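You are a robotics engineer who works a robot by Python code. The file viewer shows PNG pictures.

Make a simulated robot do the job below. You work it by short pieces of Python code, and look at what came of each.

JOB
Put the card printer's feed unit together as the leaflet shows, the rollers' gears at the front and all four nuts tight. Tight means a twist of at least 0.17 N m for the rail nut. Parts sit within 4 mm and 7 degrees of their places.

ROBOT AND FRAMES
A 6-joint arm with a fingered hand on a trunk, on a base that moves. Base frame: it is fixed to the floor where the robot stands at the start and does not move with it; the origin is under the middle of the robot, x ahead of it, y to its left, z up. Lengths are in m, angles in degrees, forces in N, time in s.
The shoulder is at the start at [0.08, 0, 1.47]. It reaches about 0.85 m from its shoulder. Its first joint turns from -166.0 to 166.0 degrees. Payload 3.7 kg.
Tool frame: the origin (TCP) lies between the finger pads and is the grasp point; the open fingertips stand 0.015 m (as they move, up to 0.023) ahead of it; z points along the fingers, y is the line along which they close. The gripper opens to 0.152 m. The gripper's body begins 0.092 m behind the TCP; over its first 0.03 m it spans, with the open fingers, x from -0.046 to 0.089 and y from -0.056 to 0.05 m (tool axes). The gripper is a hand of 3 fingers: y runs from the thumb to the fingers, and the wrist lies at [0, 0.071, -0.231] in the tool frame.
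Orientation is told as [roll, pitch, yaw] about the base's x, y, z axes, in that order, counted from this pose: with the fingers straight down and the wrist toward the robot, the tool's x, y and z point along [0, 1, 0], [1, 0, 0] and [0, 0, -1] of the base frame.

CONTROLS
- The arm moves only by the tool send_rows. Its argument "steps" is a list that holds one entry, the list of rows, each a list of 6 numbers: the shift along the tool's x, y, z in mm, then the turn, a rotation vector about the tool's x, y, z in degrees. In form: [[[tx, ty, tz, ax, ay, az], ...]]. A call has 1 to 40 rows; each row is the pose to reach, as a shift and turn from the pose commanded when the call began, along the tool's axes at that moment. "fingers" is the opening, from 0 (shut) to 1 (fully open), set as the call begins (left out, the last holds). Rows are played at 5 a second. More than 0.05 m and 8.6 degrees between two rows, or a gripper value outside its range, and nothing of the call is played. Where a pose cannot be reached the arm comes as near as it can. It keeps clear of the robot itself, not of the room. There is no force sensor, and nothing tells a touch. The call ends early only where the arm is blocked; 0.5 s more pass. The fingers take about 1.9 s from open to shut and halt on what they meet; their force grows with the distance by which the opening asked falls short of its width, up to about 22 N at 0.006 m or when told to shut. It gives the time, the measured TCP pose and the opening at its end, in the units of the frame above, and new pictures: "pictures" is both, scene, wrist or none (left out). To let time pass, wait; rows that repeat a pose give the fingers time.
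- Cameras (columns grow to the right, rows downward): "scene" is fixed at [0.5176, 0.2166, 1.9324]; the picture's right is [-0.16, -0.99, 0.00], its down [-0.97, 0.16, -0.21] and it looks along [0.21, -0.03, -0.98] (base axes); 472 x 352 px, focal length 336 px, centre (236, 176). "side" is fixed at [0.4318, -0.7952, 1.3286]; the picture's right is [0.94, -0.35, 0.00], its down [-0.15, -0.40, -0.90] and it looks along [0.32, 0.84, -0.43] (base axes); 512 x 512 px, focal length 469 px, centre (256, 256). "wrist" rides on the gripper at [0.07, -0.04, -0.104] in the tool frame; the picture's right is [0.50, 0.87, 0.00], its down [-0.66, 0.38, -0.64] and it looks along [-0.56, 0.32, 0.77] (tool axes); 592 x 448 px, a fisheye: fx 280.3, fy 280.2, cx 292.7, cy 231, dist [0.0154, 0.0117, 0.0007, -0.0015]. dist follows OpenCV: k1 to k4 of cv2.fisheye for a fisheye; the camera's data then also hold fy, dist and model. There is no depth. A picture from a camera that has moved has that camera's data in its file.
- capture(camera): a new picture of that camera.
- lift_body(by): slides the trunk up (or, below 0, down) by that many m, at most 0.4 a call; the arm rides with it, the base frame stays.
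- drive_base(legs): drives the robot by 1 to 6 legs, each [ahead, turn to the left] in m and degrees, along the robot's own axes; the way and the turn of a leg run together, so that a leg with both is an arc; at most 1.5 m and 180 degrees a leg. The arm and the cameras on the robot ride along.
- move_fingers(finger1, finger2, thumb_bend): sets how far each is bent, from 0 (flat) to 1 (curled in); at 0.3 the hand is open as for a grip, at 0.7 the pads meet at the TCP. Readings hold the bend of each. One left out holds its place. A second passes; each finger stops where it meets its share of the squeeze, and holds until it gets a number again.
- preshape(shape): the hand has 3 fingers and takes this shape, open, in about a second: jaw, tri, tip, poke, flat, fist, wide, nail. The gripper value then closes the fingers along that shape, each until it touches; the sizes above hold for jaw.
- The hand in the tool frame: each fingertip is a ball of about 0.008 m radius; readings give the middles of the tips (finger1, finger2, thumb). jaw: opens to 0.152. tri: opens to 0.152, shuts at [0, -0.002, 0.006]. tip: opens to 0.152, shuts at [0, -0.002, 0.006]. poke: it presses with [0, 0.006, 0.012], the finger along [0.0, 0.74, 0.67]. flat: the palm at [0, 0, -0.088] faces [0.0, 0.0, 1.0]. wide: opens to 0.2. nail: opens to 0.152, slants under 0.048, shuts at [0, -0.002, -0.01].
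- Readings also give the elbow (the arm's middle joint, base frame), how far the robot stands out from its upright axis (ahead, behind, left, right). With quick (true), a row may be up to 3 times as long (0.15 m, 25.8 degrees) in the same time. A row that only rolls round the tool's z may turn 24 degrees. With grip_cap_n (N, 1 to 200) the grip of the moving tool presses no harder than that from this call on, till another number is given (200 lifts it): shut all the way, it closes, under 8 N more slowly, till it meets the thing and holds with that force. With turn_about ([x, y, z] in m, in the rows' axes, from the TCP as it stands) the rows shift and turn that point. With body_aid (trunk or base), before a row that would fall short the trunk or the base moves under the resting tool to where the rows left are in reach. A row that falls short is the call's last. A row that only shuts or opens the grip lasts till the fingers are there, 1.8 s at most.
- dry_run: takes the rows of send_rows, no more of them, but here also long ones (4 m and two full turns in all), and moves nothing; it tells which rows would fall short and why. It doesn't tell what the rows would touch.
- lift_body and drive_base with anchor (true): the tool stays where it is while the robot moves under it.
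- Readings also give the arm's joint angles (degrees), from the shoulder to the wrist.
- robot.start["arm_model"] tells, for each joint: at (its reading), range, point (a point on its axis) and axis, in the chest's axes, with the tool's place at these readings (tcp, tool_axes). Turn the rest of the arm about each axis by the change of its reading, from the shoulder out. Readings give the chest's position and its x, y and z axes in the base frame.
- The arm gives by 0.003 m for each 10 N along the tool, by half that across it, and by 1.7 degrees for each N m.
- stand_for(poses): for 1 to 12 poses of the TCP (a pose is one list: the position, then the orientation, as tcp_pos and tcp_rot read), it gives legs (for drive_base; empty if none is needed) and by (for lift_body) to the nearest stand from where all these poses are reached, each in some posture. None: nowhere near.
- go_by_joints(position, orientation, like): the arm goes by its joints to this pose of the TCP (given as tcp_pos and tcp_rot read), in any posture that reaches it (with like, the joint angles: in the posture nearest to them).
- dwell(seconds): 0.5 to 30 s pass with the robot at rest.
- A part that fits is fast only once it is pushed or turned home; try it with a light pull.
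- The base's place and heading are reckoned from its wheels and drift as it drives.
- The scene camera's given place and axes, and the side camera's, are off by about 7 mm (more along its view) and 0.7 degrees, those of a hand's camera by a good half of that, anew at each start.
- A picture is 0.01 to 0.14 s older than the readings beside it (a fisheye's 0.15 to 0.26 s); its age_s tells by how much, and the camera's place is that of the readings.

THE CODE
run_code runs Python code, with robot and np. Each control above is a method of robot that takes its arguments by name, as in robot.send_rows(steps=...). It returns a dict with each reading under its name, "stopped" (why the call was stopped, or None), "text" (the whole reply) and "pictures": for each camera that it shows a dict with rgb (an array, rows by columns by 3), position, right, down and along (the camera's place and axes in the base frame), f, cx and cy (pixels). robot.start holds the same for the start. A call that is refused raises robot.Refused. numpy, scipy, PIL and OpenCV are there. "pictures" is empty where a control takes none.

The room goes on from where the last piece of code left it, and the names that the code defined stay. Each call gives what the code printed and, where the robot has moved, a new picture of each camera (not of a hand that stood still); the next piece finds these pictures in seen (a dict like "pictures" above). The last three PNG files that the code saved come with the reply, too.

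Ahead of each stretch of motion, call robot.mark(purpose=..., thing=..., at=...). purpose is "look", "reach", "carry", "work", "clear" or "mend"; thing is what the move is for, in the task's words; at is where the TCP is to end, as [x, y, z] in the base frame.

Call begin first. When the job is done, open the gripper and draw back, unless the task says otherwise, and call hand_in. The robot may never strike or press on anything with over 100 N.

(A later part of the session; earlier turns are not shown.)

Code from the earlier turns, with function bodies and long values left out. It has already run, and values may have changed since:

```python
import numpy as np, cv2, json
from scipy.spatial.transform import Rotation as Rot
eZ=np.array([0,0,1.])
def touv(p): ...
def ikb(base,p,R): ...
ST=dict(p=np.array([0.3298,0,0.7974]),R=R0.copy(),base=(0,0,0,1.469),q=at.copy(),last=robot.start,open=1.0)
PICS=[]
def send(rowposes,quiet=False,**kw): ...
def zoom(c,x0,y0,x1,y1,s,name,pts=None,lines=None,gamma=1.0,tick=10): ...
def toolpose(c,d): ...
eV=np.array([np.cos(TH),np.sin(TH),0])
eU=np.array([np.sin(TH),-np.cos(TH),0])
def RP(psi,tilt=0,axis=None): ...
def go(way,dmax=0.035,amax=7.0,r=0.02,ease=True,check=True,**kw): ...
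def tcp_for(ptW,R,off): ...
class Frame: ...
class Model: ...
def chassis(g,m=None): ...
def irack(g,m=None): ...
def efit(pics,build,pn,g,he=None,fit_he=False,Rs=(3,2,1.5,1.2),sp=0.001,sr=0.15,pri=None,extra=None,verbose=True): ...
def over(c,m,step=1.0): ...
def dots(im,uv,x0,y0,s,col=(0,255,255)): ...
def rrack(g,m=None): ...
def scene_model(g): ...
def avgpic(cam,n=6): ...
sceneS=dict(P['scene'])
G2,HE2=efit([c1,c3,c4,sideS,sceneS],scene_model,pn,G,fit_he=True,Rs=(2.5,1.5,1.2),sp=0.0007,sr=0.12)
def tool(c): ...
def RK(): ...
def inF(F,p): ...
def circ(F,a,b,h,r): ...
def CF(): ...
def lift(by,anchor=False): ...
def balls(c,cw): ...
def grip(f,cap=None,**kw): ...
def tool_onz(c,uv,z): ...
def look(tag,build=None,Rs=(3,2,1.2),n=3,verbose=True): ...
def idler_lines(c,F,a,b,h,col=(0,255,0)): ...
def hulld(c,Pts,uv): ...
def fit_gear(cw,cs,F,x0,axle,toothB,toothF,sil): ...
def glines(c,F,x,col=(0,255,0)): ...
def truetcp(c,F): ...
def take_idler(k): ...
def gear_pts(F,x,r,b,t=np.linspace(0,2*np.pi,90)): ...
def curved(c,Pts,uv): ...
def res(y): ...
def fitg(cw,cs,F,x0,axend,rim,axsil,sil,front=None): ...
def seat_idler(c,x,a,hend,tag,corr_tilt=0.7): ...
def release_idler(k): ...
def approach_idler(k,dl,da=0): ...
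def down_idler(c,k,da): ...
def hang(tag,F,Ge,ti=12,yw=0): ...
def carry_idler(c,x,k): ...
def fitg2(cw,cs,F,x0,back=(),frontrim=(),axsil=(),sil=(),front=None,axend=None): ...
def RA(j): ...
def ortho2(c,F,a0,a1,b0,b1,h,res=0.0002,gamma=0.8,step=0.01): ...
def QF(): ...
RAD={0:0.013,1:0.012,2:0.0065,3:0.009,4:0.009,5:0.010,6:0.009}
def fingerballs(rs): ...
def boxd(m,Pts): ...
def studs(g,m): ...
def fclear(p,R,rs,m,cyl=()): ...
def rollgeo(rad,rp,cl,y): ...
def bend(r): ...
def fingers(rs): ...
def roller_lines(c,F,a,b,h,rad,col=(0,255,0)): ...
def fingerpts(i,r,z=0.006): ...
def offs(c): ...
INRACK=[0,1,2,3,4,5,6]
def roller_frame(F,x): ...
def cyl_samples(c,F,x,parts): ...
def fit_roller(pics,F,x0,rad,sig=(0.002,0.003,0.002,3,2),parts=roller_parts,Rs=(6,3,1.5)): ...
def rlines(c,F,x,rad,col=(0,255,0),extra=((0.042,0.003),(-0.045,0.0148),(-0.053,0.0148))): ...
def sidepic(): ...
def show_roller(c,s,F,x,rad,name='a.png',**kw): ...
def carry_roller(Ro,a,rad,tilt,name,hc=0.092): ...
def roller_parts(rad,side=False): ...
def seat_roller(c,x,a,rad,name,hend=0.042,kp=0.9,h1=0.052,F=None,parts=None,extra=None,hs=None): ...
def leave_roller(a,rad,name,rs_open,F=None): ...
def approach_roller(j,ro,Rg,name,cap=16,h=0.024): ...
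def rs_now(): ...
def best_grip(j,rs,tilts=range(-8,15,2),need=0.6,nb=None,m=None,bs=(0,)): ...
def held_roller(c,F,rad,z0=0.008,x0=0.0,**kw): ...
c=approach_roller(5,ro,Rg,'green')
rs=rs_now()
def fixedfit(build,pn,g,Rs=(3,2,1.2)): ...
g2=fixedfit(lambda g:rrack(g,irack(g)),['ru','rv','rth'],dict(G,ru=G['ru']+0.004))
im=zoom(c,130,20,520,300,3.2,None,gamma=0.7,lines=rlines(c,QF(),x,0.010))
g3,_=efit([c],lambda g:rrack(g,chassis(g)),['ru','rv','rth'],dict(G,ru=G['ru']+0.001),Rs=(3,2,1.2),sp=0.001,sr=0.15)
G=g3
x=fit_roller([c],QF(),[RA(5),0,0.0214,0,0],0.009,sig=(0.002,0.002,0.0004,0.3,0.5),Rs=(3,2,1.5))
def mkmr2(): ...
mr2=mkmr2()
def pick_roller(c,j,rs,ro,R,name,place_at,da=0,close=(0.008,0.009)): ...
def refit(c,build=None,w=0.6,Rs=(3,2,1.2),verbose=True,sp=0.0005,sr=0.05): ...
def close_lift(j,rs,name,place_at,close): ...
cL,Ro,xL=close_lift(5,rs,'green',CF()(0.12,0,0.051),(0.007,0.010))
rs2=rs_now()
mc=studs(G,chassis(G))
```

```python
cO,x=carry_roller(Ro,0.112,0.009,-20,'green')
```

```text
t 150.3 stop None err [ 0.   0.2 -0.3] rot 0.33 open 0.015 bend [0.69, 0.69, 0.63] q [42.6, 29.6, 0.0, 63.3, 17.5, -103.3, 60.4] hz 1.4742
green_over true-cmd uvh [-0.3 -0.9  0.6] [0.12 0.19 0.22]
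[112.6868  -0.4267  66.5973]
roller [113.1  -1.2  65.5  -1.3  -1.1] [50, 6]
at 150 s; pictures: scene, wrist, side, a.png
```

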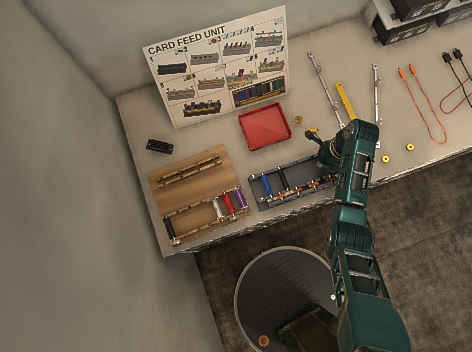

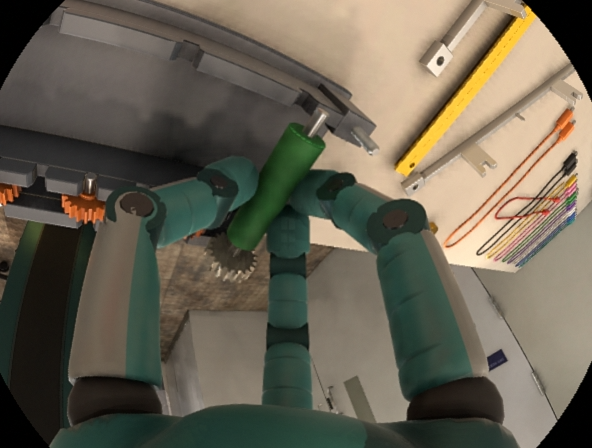

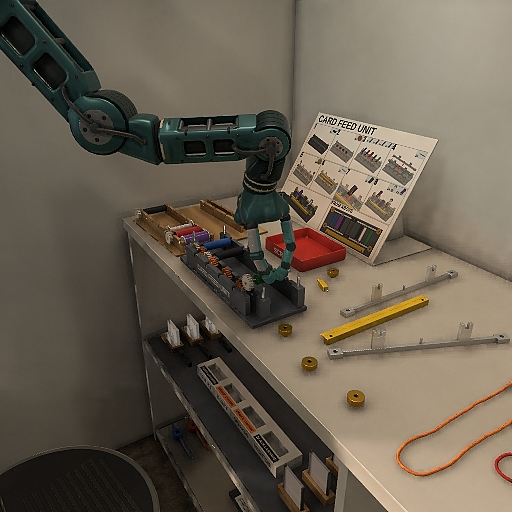

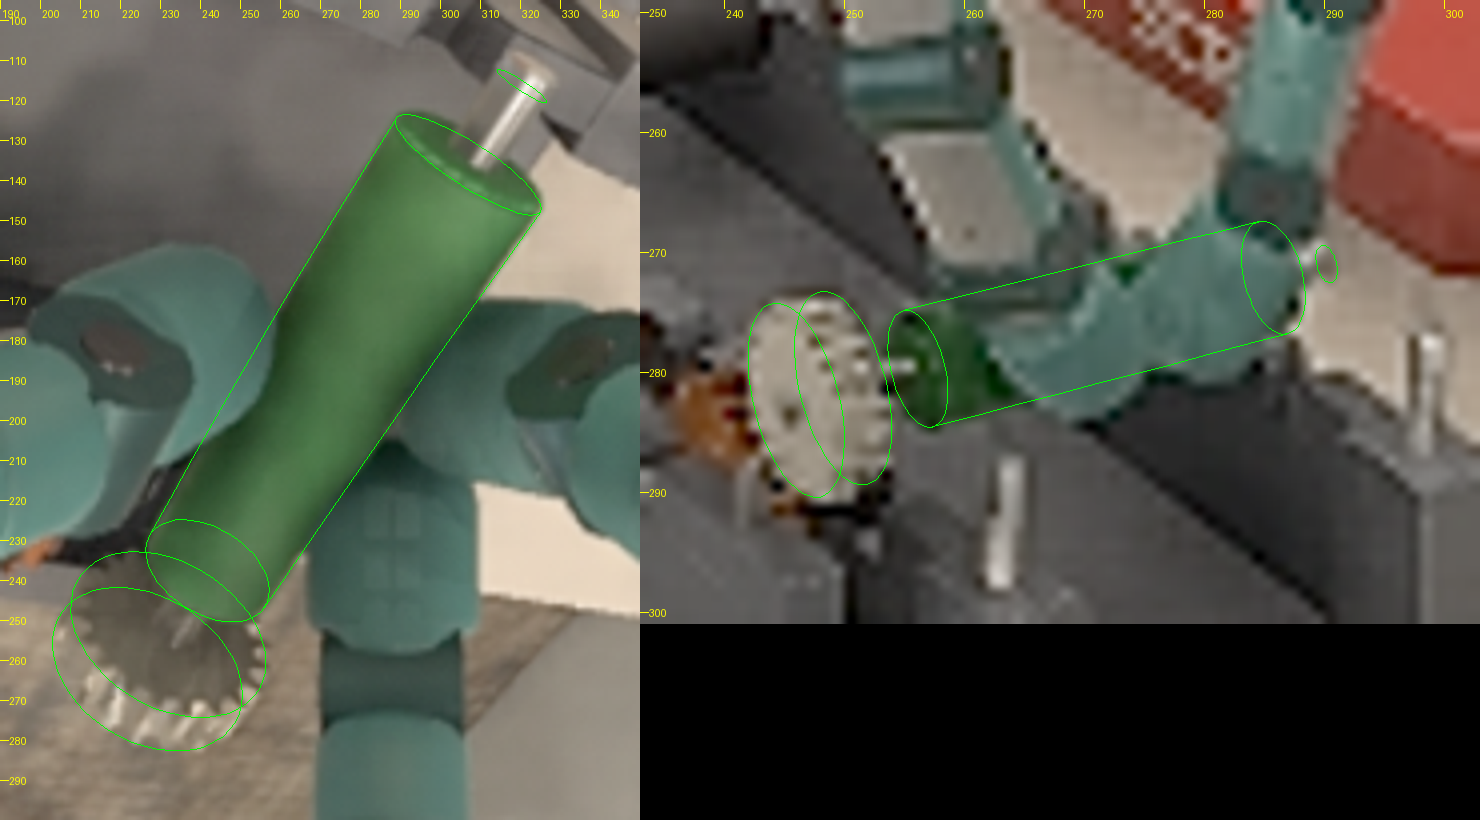

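```python
c,x=seat_roller(cO,np.array([0.1129,-0.0007,0.066,0,-0.4]),0.112,0.009,'green',hend=0.0425)
```

```text
t 151.6 stop None err [-0.7 -0.2 -1. ] rot 0.42 open 0.015 bend [0.69, 0.69, 0.63] q [42.3, 29.9, 0.0, 59.7, 17.4, -100.1, 59.7] hz 1.4742
green_a true-cmd uvh [-1.4 -0.5 -0.5] [ 0.19  0.23 -0.19]
roller [110.9   0.3  50.8  -0.8  -0.8] [52, 7]
t 152.9 stop None err [ 1.1 -0.9 -0.8] rot 0.37 open 0.0158 bend [0.69, 0.69, 0.61] q [42.4, 30.5, 0.0, 57.0, 17.2, -98.0, 58.9] hz 1.4742
green_b true-cmd uvh [-1.7 -0.1 -0.8] [ 0.24  0.11 -0.15]
roller [112.   -0.4  42.8  -3.4  -1.1] [50, 6]
at 153 s; pictures: scene, wrist, side, a.png
```

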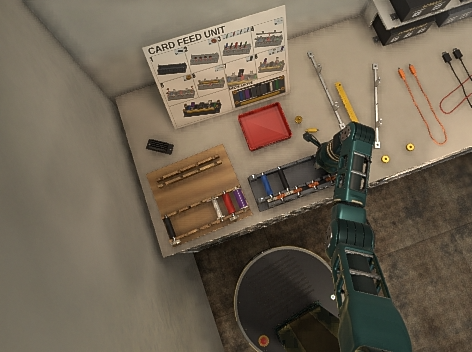

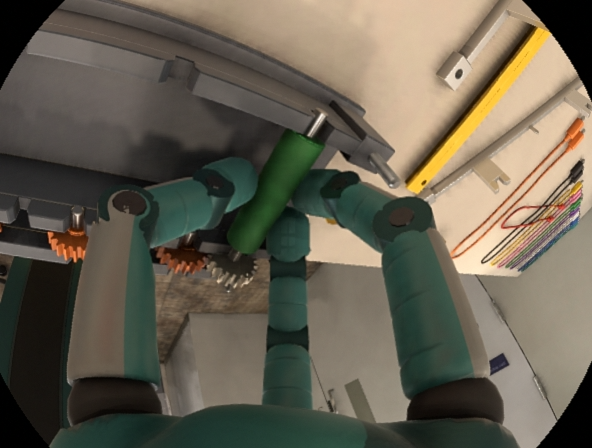

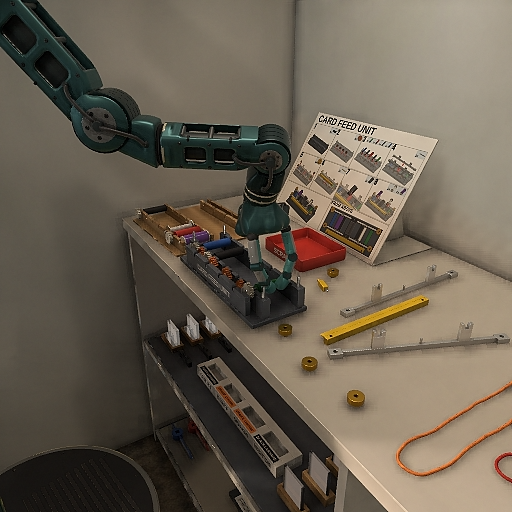

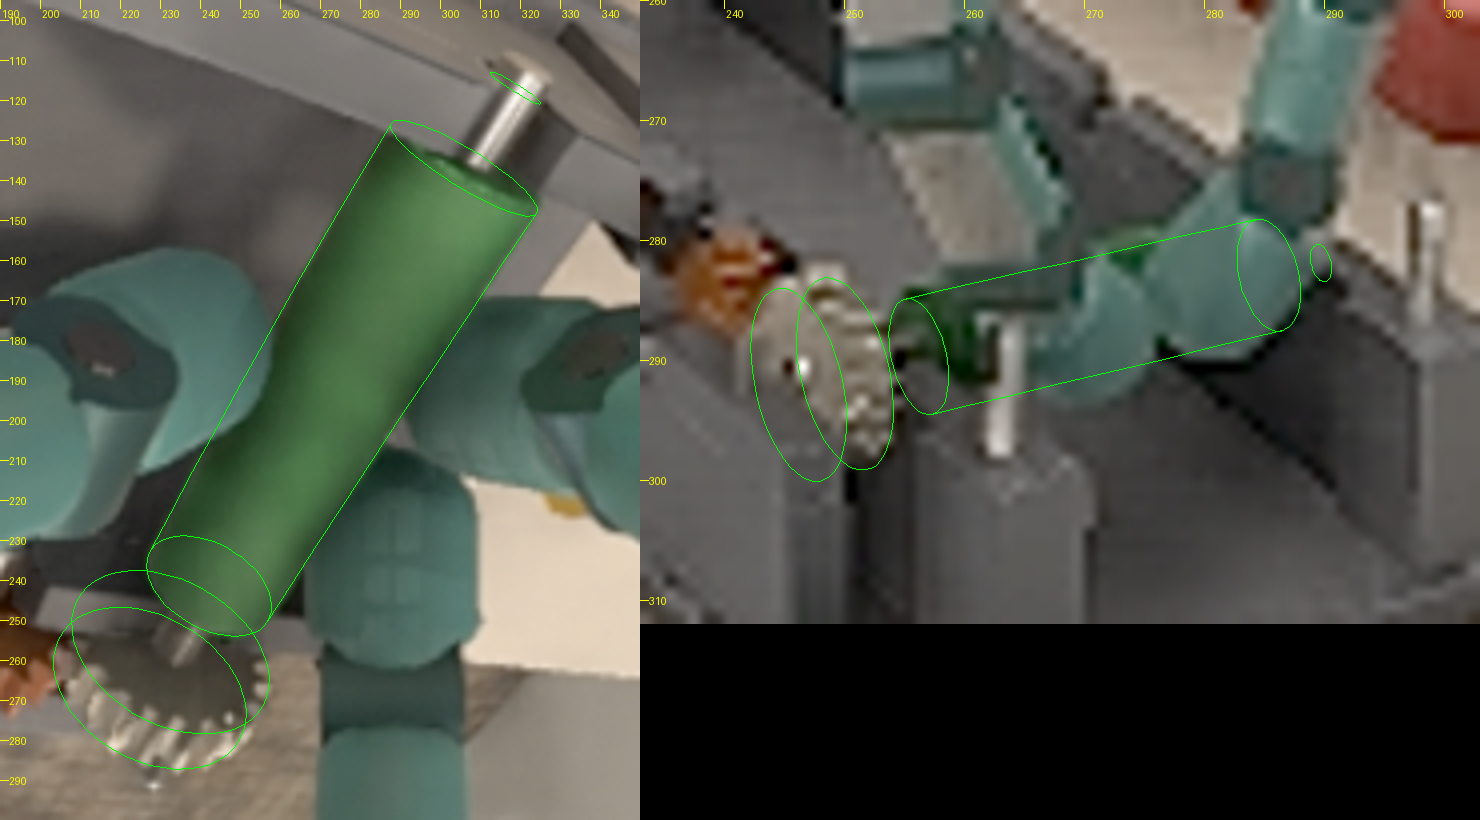

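```python
robot.mark(purpose='clear',thing='green roller',at=(ST['p']+0.045*eZ).tolist())
fingers((0.0155,0.0155,0.030))
zt=ST['R'][:,2]
go([(ST['p']-0.02*zt,ST['R']),(ST['p']-0.02*zt+0.025*eZ-0.01*eU,RP(-92,-14))],dmax=0.02,r=0.01)
c=look('green_done');s=sidepic();xs=[0.112,0,0.0407,0,0]
x=fit_roller([c,s],CF(),xs,0.009,sig=(0.002,0.002,0.002,2,2),Rs=(3,2,1.5));show_roller(c,s,CF(),xs,0.009)
```

```text
bend [0.66, 0.66, 0.58] [[0.0128, 0.0068, 0.0069], [-0.0128, 0.0076, 0.0067], [0.0003, -0.0306, 0.0061]]
t 155.5 stop None err [ 1.9 -0.3 -1.2] rot 0.24 open 0.0254 bend [0.66, 0.66, 0.58] q [43.3, 30.1, 0.0, 67.0, 23.7, -109.0, 64.6] hz 1.4742
green_done true-cmd uvh [-1.6  0.3 -2.5] [ 0.14 -0.04 -0.08]
roller [112.3   1.1  40.8  -0.5   0. ] [73, 28]
at 155 s; pictures: scene, wrist, side, a.png
```

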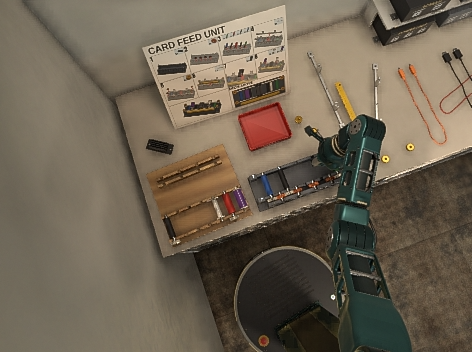

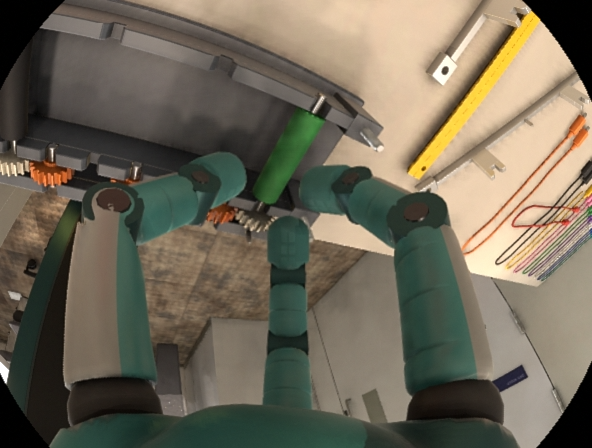

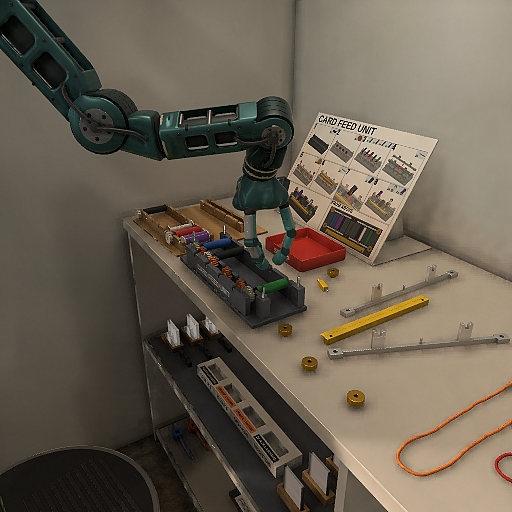

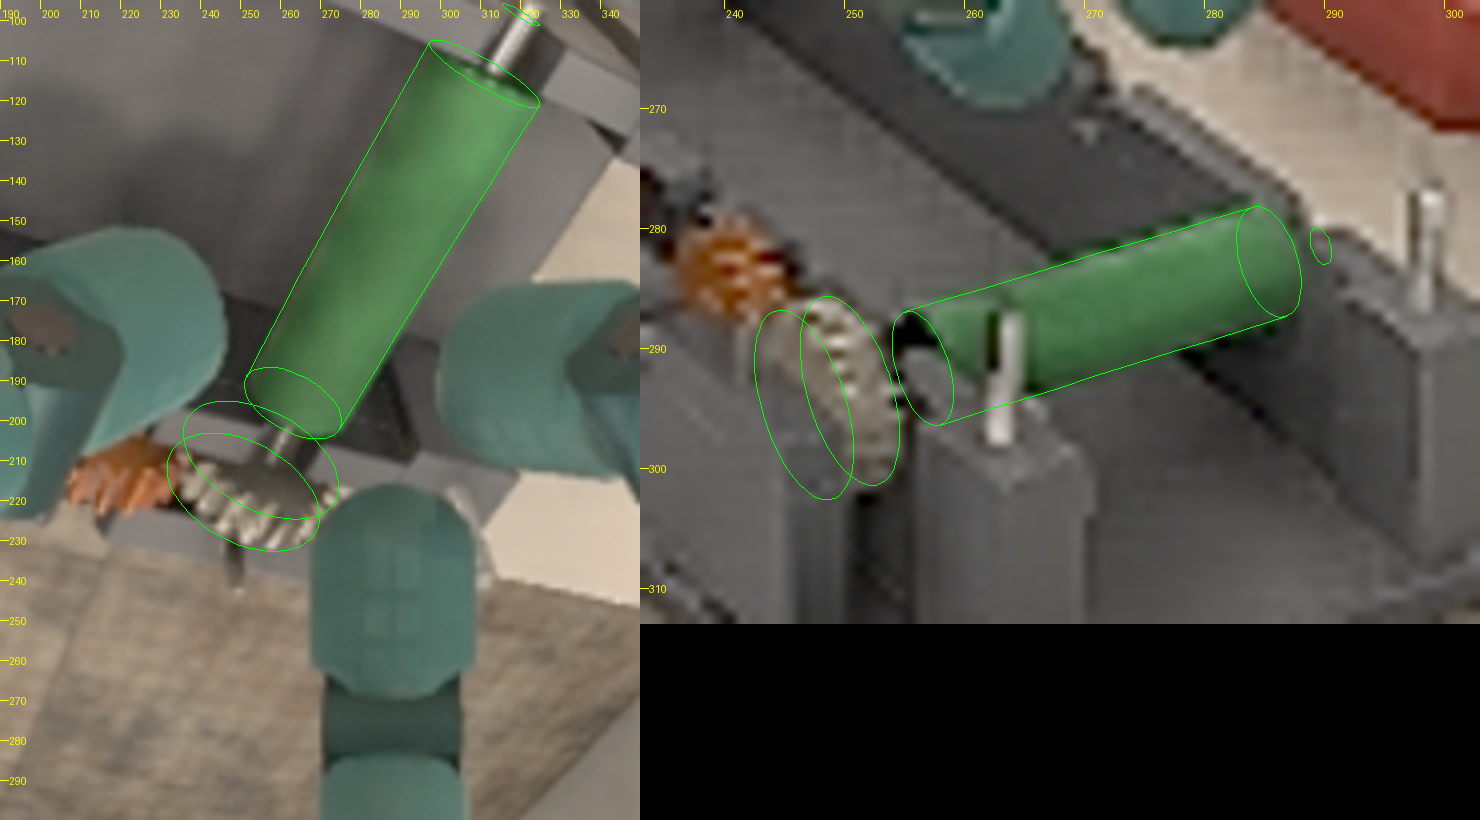

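```python
def pic(tag): return [k for k in PICS if k['tag']==tag][-1]
Gold=dict(G,ru=G2['ru'],rv=G2['rv'],rth=G2['rth'])
def rrack(g,m=None):
    m=m or Model();F=Frame(g['ru'],g['rv'],g['rth'],g['dz'])
    ns=g['qa']-np.arange(6,-1,-1)*g['qp']
    for sb in (-1,1): m.wall(F,ns[0]-g['qe'],ns[-1]+g['qe'],g['qb']+sb*g['qw']-g['rt']/2,g['qb']+sb*g['qw']+g['rt']/2,g['bh'],g['qh'],ns,g['wt'],g['wb'],g['nd'],foot=False)
    m.box(F,ns[0]-0.01,ns[-1]+0.013,g['qb']-0.03,g['qb']+0.03,0.01,g['qh']+0.003,top=False)
    return m
Gold['qw']=0.038;pn=['ru','rv','rth','qa','qb','qh','qe','qw','rt','rh','rg','re','ba0','ba1','bb0','bb1']
ps=[pic(t) for t in ('blue_low','blue_lift','blue_over','idl2_lift','idl4_low','idl4_done','nail_016','idl3_low','black_low')]
Gn,_=efit(ps,scene_model,pn,Gold,Rs=(2.5,1.5,1.2),sp=0.0005,sr=0.06,verbose=False);print({k:round(float(Gn[k]),4) for k in pn})
Gn.update(ru=Gn['ru']+0.004,rth=Gn['rth']+0.5)
ps=[pic(t) for t in ('green_low','green_lift')]
for k in ps: k['d']=k['d0'].copy()
G,_=efit(ps,scene_model,['ru','rv','rth'],Gn,Rs=(4,2.5,1.5,1.2),sp=0.0005,sr=0.06);print({k:round(float(G[k]),4) for k in pn[:3]})
refit(pic('green_down'))
mr2=mkmr2()
Rg=RP(-90+G['rth'],6,RK().M[1]);ro=np.array([0,-0.0117,0.0095]);tg=tcp_for(QF()(RA(6),0,0.0214),Rg,ro)
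print(fclear(tg,Rg,rs_now(),mr2,[(6,QF(),RA(6),0.0214,0.009)]));S=fingerballs(rs_now());print('leftmost',min(touv(tg+Rg@s[:3])[0]-s[3] for s in S))
c=approach_roller(6,ro,Rg,'black')
x=fit_roller([c],QF(),[RA(6),0,0.0214,0,0],0.009,sig=(0.002,0.002,0.0004,0.3,0.5),Rs=(3,2,1.5))
im=zoom(c,170,50,420,290,3.6,None,gamma=0.7,lines=rlines(c,QF(),x,0.009));dots(im,over(c,scene_model(G)),170,50,3.6).save('a.png')
```

```text
{'ru': -0.244, 'rv': 0.1372, 'rth': 2.3921, 'qa': 0.0299, 'qb': -0.15, 'qh': 0.028, 'qe': 0.0157, 'qw': 0.0382, 'rt': 0.0077, 'rh': 0.026, 'rg': 0.007, 're': 0.0192, 'ba0': -0.227, 'ba1': 0.0478, 'bb0': -0.2084, 'bb1': 0.0495}
green_low n 572 mad 0.26 d [ 0.5 -1.   1.4] [-0.04  0.01  0.16]
green_lift n 623 mad 0.27 d [-0.2  0.3 -1.8] [0.05 0.05 0.05]
{'ru': -0.2407, 'rv': 0.1378, 'rth': 2.8619}
green_down true-cmd uvh [-0.2  2.4 -0.7] [0.33 0.05 0.03]
{'box': [-0.8, -0.9, 26.1], 6: [2.2, 2.3, 2.5]}
leftmost -0.49029268594484676
t 159.6 stop None err [1.7 0.1 0.7] rot 0.14 open 0.0255 bend [0.66, 0.66, 0.58] q [-17.0, 22.5, 0.0, 65.8, 43.6, -71.2, 106.5] hz 1.4742
black_low true-cmd uvh [0.2 0.1 0.5] [ 0.13  0.03 -0.06]
[[0.0131, 0.0079, 0.0063], [-0.0137, 0.0074, 0.0062], [-0.0003, -0.0314, 0.0054]] [-208.2343   -0.892    45.5782]
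roller [-210.1    0.5   21.1    0.    -0. ] [69]
at 160 s; pictures: scene, wrist, side, a.png
```

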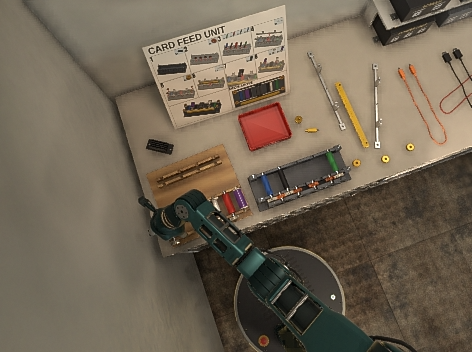

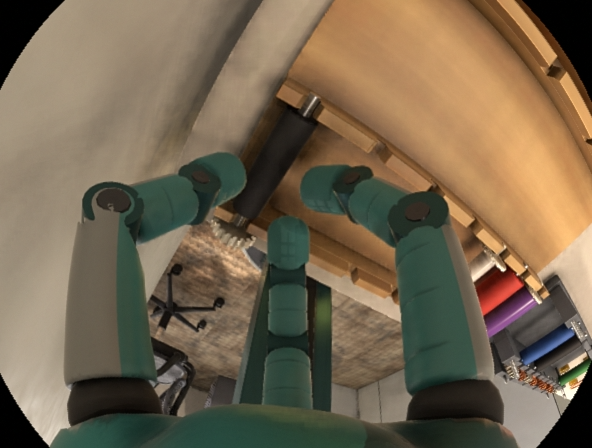

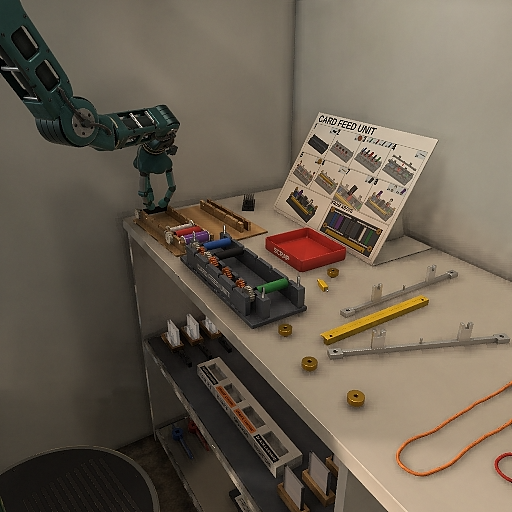

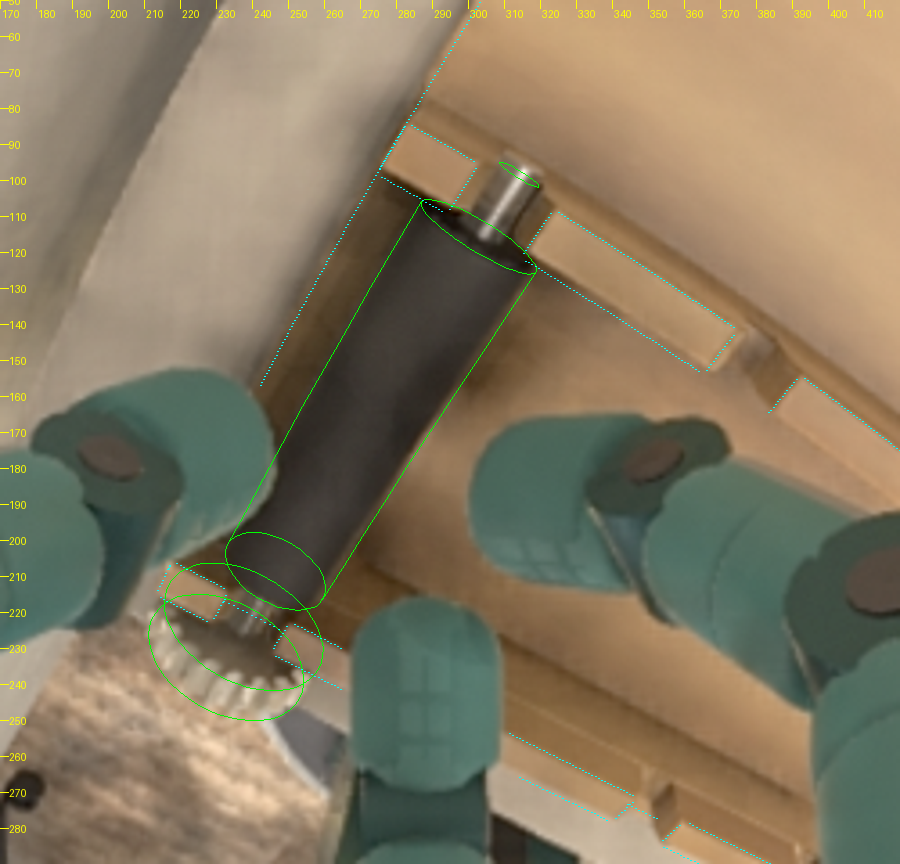

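```python
def down_roller(c,j,rs,ro,R,name,da=0):
    off=offs(c);tg=tcp_for(QF()(RA(j)+da,0,0.0214),R,ro)-off
    print(fclear(tg+off,R,rs,mr2,[(k,QF(),RA(k),0.0214,RAD[k]) for k in (j-1,j,j+1) if k in INRACK]))
    r=go([(tg+0.016*eZ,R),(tg,R)],dmax=0.006,amax=3,r=0.004)
    c1_=look(name+'_down');p,Rr=tool(c1_);print(inF(QF(),p+Rr@ro)*1000)
    assert r['tcp_pos'][2]-ST['p'][2]<0.0045;return c1_
rs=rs_now()
down_roller(c,6,rs,np.array([0,-0.0112,0.009]),RP(-90+G['rth'],4,RK().M[1]),'black')
cL,Ro,xL=close_lift(6,rs,'black',CF()(0.064,0,0.051),(0.006,0.011))
if abs(xL[3])<4:
    cO,x=carry_roller(Ro,0.056,0.009,-9,'black')
```

```text
{'box': [-0.4, -0.5, 26.1], 6: [1.6, 1.7, 2.9]}
t 161.0 stop None err [ 0.9 -0.5  0.4] rot 0.25 open 0.0255 bend [0.66, 0.66, 0.58] q [-18.2, 24.6, 0.0, 57.8, 42.9, -66.5, 103.7] hz 1.4743
black_down true-cmd uvh [0.8 0.3 1.3] [0.14 0.03 0.01]
[-209.5166    0.2372   22.2773]
bend [0.68, 0.68, 0.63] [[0.0091, 0.0052, 0.0065], [-0.0104, 0.0065, 0.0061], [-0.0001, -0.0245, 0.0065]]
t 163.9 stop None err [ 1.2 -1.9 -0.5] rot 0.2 open 0.0158 bend [0.68, 0.69, 0.63] q [-18.2, 23.2, 0.0, 67.3, 40.9, -72.5, 109.5] hz 1.4727
[[0.0091, 0.0052, 0.0065], [-0.0104, 0.0065, 0.0061], [-0.0001, -0.0245, 0.0065]]
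black_lift true-cmd uvh [ 0.3  0.7 -1.5] [ 0.19  0.08 -0.01]
roller [-207.1   -0.3   51.2   -2.4    0.2] [54, 13]
Ro [-0.9493 -8.2026 11.075 ]
t 168.6 stop None err [-0.   0.8 -0.4] rot 0.23 open 0.0157 bend [0.68, 0.69, 0.63] q [41.5, 28.9, 0.0, 64.0, 27.9, -107.8, 64.4] hz 1.4727
black_over true-cmd uvh [ 0.   0.1 -0.5] [0.07 0.08 0.09]
[57.0047  0.596  65.4764]
roller [56.7  1.1 66.  -2.2 -0.6] [47, 10]
at 169 s; pictures: scene, wrist, side, b.png, a.png
```

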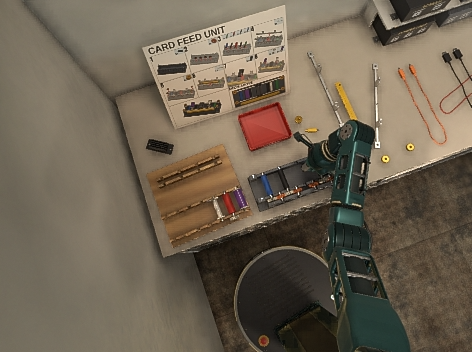

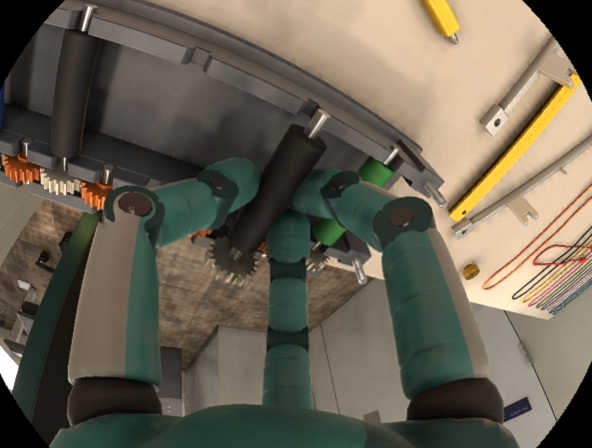

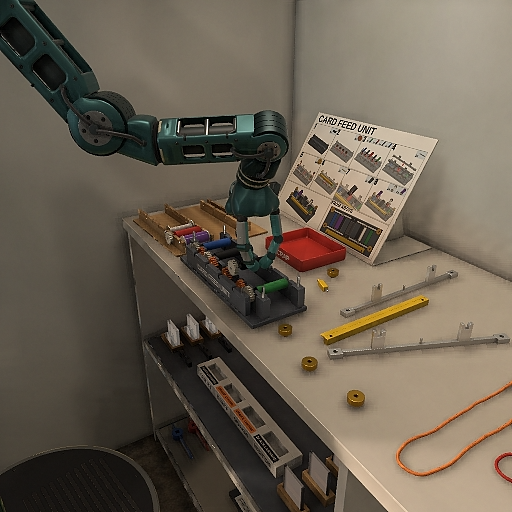

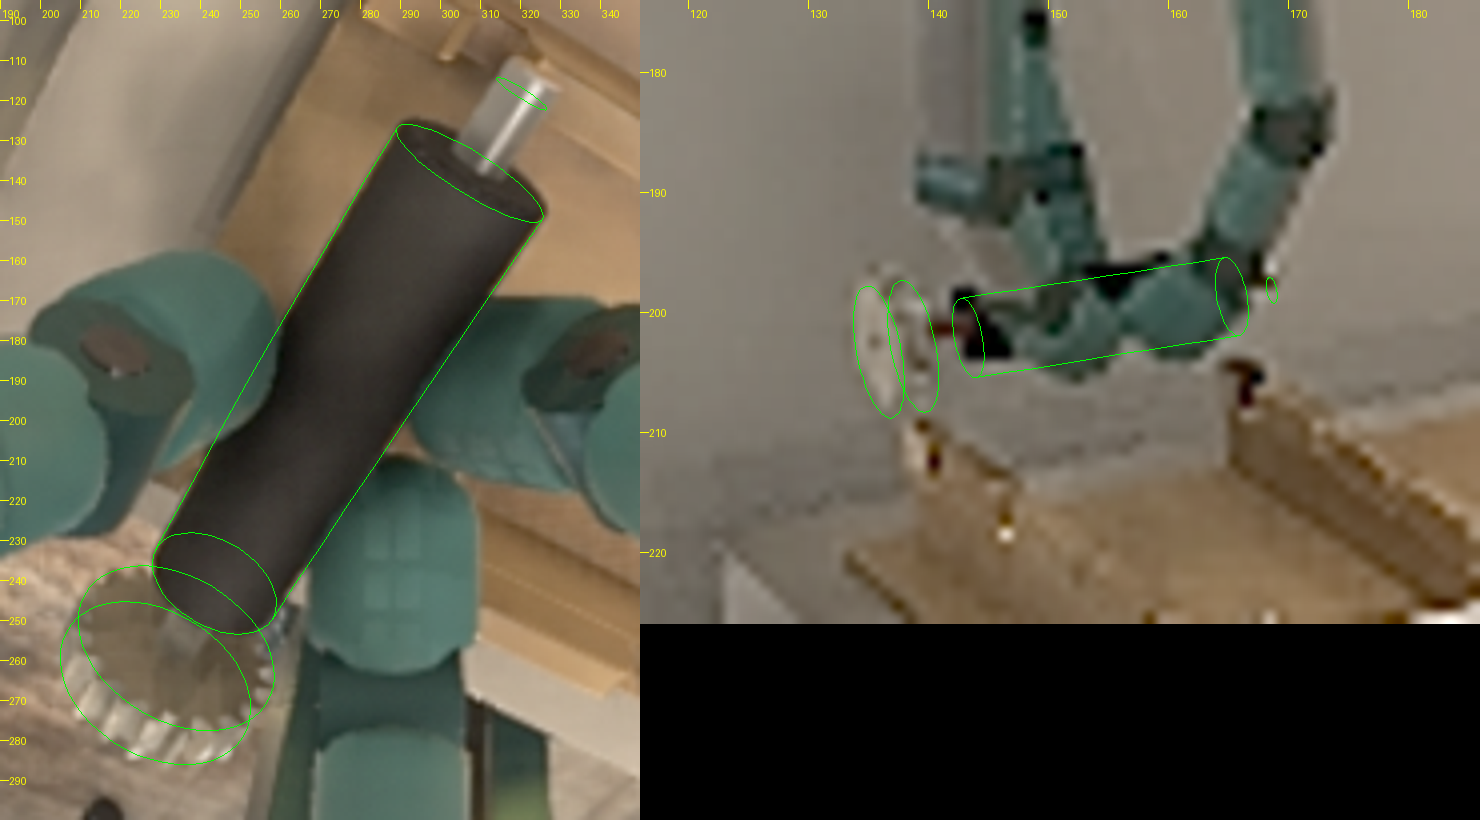

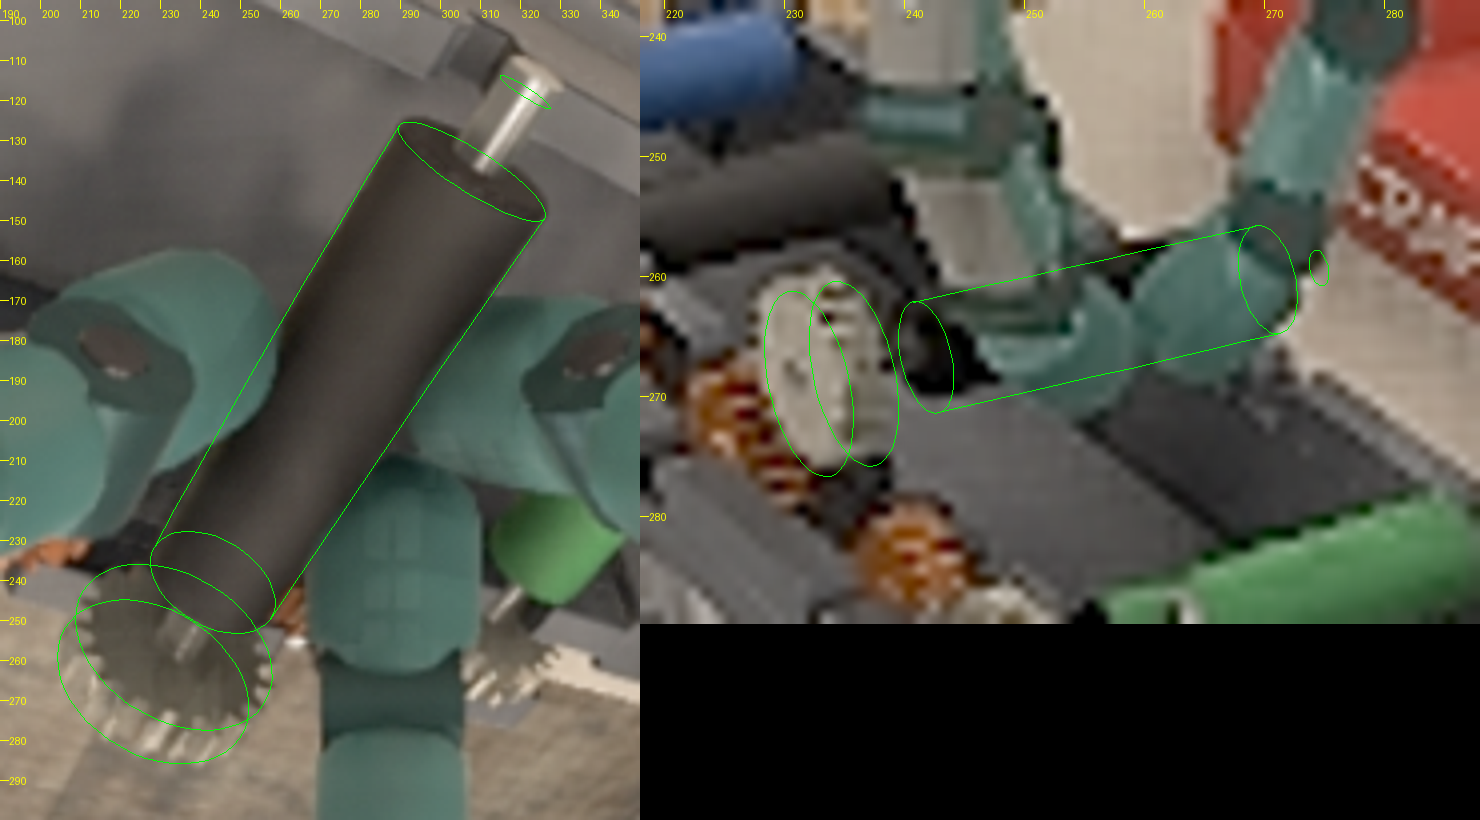

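```python
x[2]+=0.0005
c,x=seat_roller(cO,x,0.056,0.009,'black',hend=0.0425,kp=1.0)
```

```text
t 169.9 stop None err [ 0.6 -0.7 -1.5] rot 0.42 open 0.0157 bend [0.68, 0.69, 0.63] q [41.9, 27.6, 0.0, 62.8, 27.9, -104.6, 61.6] hz 1.4727
black_a true-cmd uvh [-1.1 -0.3 -0.7] [-0.2   0.09 -0.09]
roller [54.8 -0.5 51.4 -0.5 -0.2] [43, 7]
t 171.2 stop None err [ 1.4 -1.  -1.1] rot 0.4 open 0.0165 bend [0.68, 0.68, 0.62] q [42.1, 28.1, 0.0, 60.3, 27.7, -102.8, 60.4] hz 1.4727
black_b true-cmd uvh [-1.1 -0.3 -0.8] [-0.07  0.01 -0.09]
roller [56.4 -0.3 41.8  0.3  0.4] [52, 8]
at 171 s; pictures: scene, wrist, side, a.png
```

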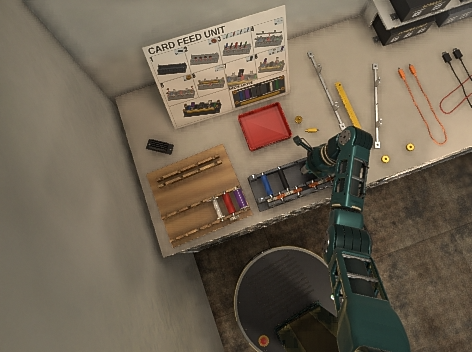

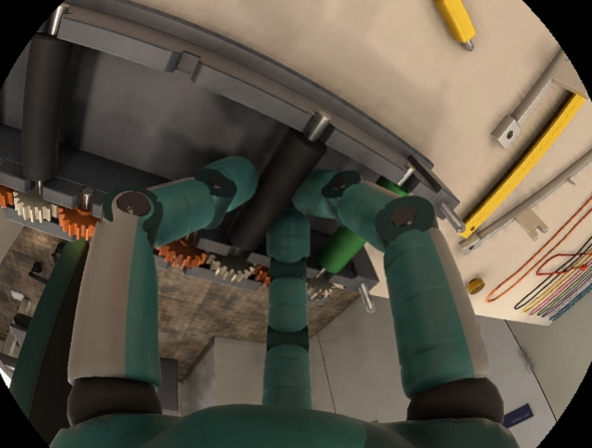

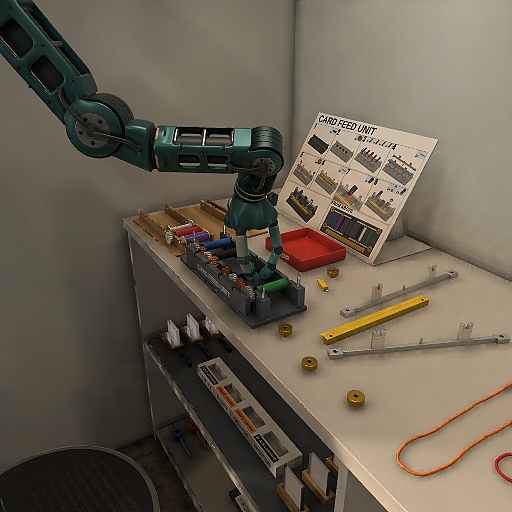

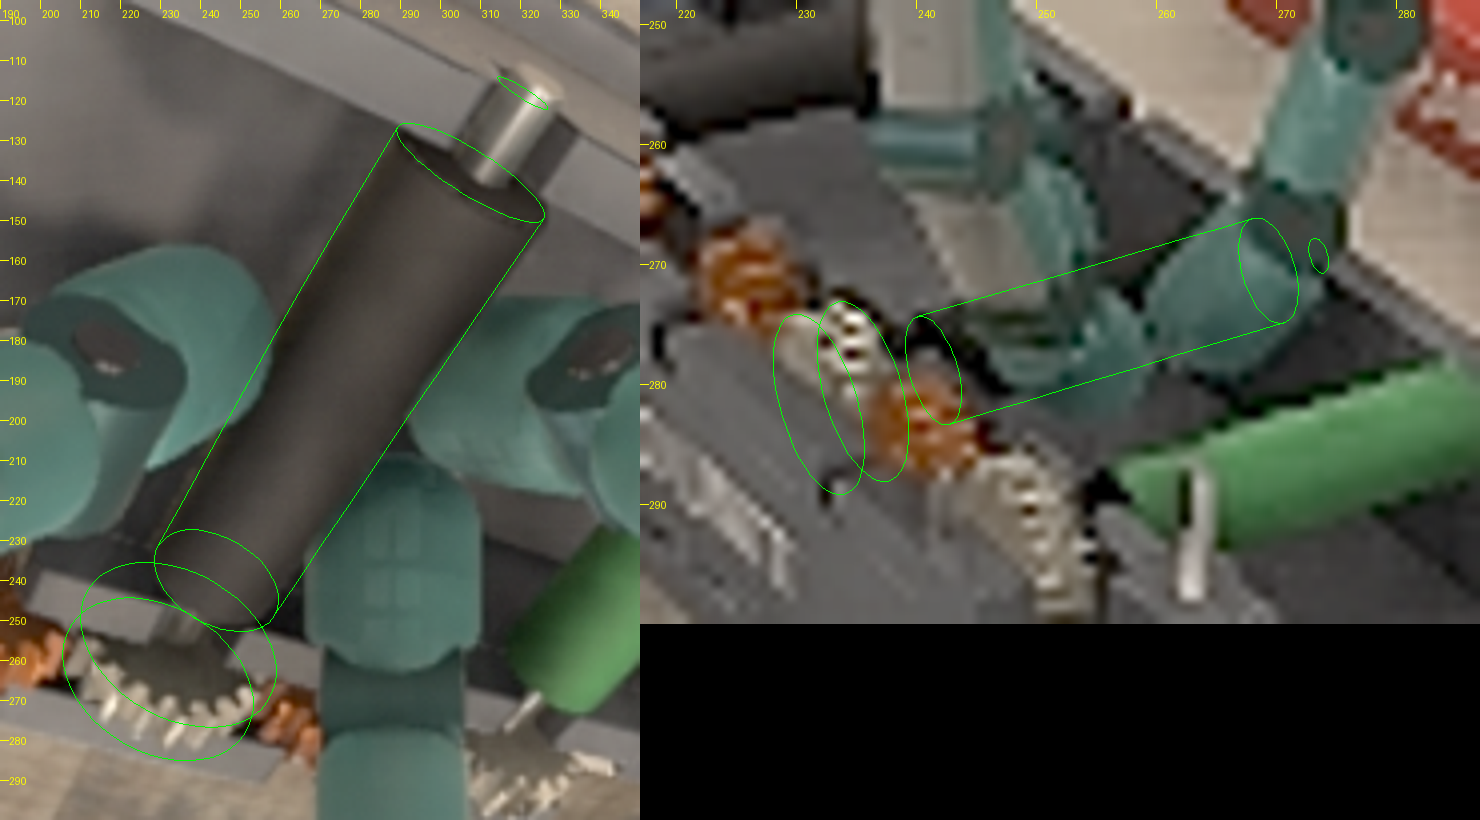

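```python
ps=[pic('blue_done'),pic('blue_over')]
for j,rr in ((1,(0.010,0.011,0.012)),(0,(0.012,0.013,0.014)),(2,(0.006,0.007))):
    pass
Gsave=G;G=Gn.copy();G.update(ru=-0.244,rv=0.1372,rth=2.3921)
k=pic('blue_over');zoom(k,0,0,190,190,6,'b.png',gamma=0.8,lines=sum([rlines(k,QF(),[RA(j),0,0.0214,0,0],RAD[j],extra=((0.032,0.015),(-0.032,0.015)) if j!=1 else ()) for j in (0,1,2)],[]))
G=Gsave
robot.mark(purpose='clear',thing='black roller',at=(ST['p']+0.045*eZ).tolist())
fingers((0.015,0.015,0.0345))
go([(ST['p']+0.02*eZ,ST['R']),(ST['p']+0.045*eZ-0.012*eU,RP(-93,-9))],dmax=0.02,r=0.01)
c=look('black2_done');s=sidepic();x=fit_roller([c,s],CF(),[0.056,0,0.0407,0,0],0.009,sig=(0.002,0.002,0.002,2,2),Rs=(3,2,1.5))
rs=rs_now();mr2=mkmr2();b=best_grip(1,rs,tilts=range(-8,5,2),need=-0.3);print(rs,b)
```

```text
bend [0.66, 0.67, 0.56] [[0.0144, 0.007, 0.0059], [-0.0114, 0.0068, 0.0072], [0.0006, -0.0366, 0.0063]]
t 173.8 stop None err [ 0.4  0.6 -2.5] rot 0.17 open 0.0298 bend [0.66, 0.66, 0.56] q [40.2, 26.8, 0.0, 72.1, 29.7, -110.7, 71.1] hz 1.4727
black2_done true-cmd uvh [-0.9  0.6 -1.3] [0.1  0.04 0.11]
roller [58.   2.2 41.7  0.  -0.1] [68, 28]
[0.016011246047700347, 0.01469863939281456, 0.035100569795944905] (np.float64(0.0065), 0.10000000000000009, -8, array([ 0.    , -0.0135,  0.0125]), {'box': [1.8, 1.9, 20.6], 0: [0.2, 0.7, 40.9], 1: [2.0, 1.3, 2.1], 2: [46.1, 45.5, -0.3]})
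at 174 s; pictures: scene, wrist, side, b.png
```

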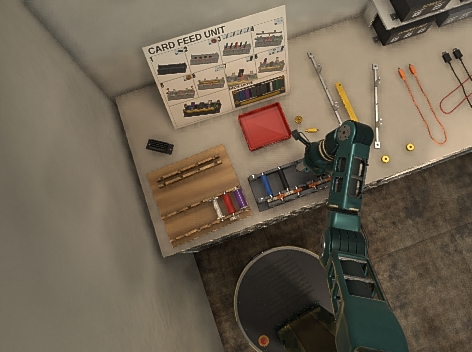

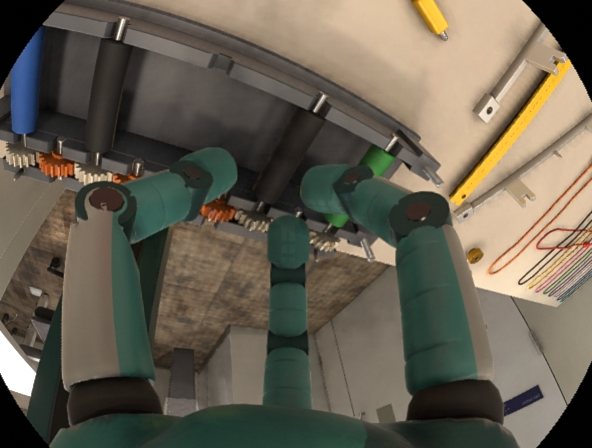

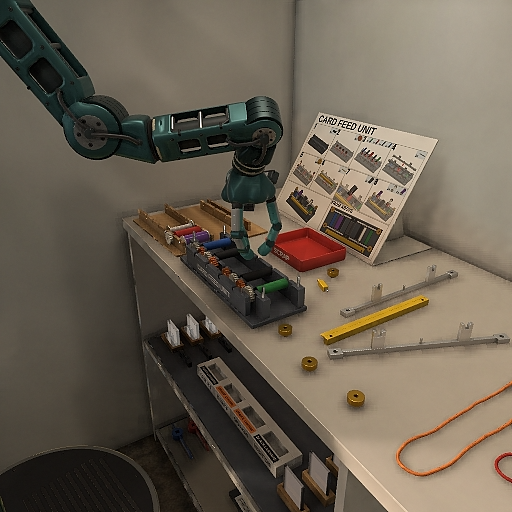

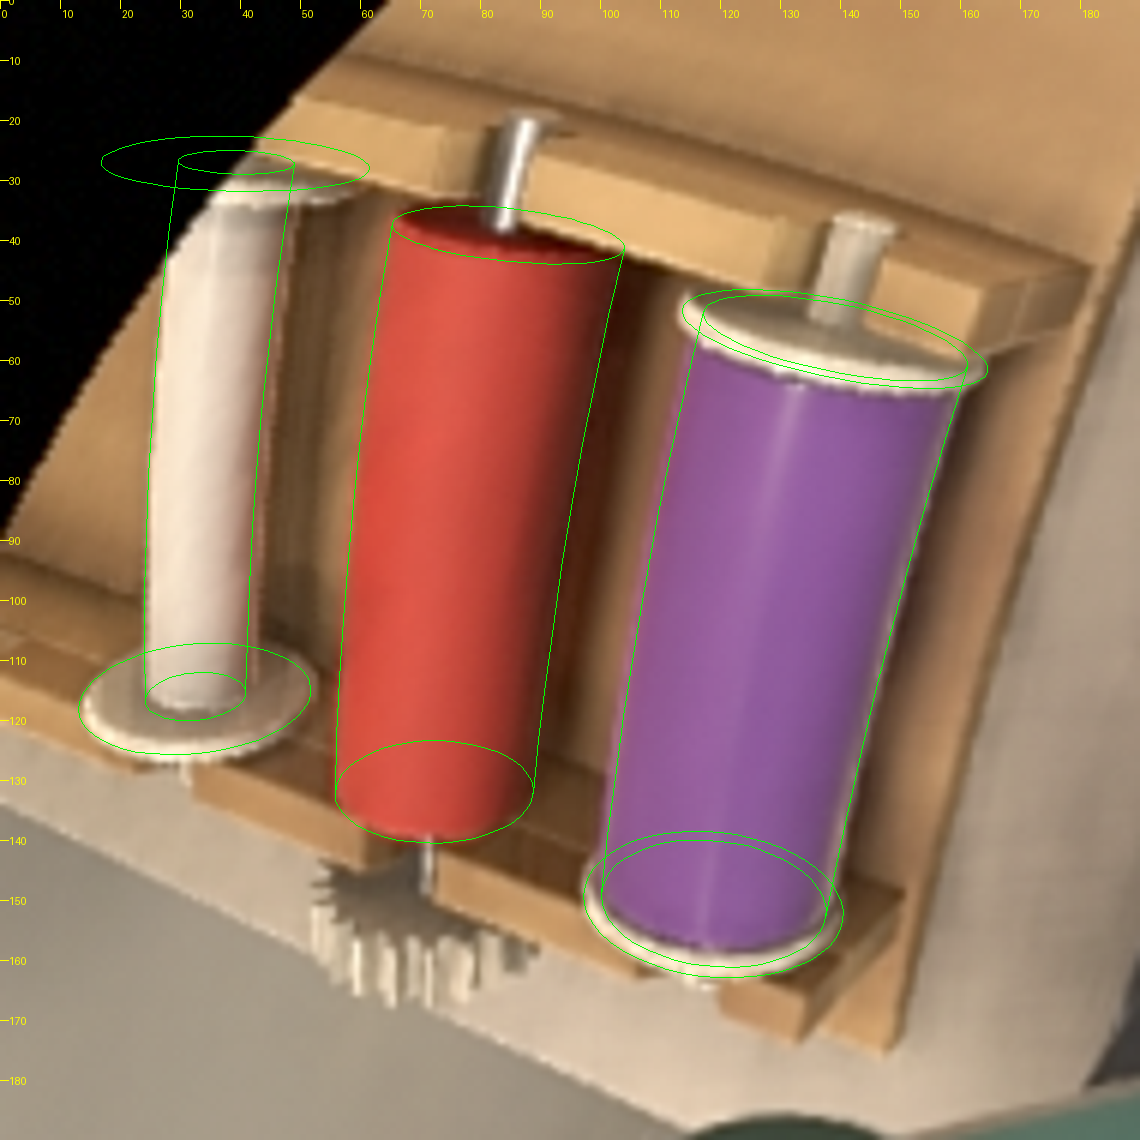

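```python
print(rs, ro, b, INRACK, RAD, rs_now())
s=sidepic();sc=avgpic('scene',6);sc['d']=sceneS['d']
zoom(s,0,150,512,420,3,'a.png',gamma=0.7,tick=50)
zoom(sc,0,0,472,352,3,'b.png',gamma=0.8,tick=50)
c=pic('black2_done');zoom(c,0,0,592,448,2,'c.png',gamma=0.8,tick=50)
print([k['tag'] for k in PICS])
```

```text
[0.016011246047700347, 0.01469863939281456, 0.035100569795944905] [ 0.     -0.0117  0.0095] (np.float64(0.0065), 0.10000000000000009, -8, array([ 0.    , -0.0135,  0.0125]), {'box': [1.8, 1.9, 20.6], 0: [0.2, 0.7, 40.9], 1: [2.0, 1.3, 2.1], 2: [46.1, 45.5, -0.3]}) [0, 1, 2] {0: 0.013, 1: 0.012, 2: 0.0065, 3: 0.009, 4: 0.009, 5: 0.009, 6: 0.009} [0.016011246047700347, 0.01469863939281456, 0.035100569795944905]
['up', 'mid', 'leaf', 'idl_high', 'side1', 'idl_low', 'idl1_down', 'idl1_pinch', 'idl1_lift', 'nail_open', 'nail_016', 'nail_low', 'nail_touch', 'nail_shut', 'nail_lift', 'nail_lift2', 'idl1_over', 'idl1_in', 'idl1_up', 'idl1_tilt', 'idl1_a', 'idl1_b', 'idl1_done', 'idl2_low', 'idl2_touch', 'idl2_lift', 'idl2_lift_b', 'idl2_sq', 'idl2_over', 'idl2_a', 'idl2_b', 'idl2_done', 'idl3_low', 'idl3_touch', 'idl3_shut', 'idl3_lift', 'idl3_over', 'idl3_a', 'idl3_b', 'idl3_done', 'idl4_low', 'idl4_touch', 'idl4_lift', 'idl4_over', 'idl4_a', 'idl4_b', 'idl4_done', 'blue_low', 'blue_down', 'blue_shut', 'blue_lift', 'blue_over', 'blue_a', 'blue_b', 'blue_done', 'black_low', 'black_down', 'black_shut', 'black_lift', 'black_over', 'black_a', 'black_b', 'black_done', 'green_low', 'green_down', 'green_lift', 'green_over', 'green_a', 'green_b', 'green_done', 'black_low', 'black_down', 'black_lift', 'black_over', 'black_a', 'black_b', 'black2_done']
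at 174 s; pictures: a.png, b.png, c.png
```

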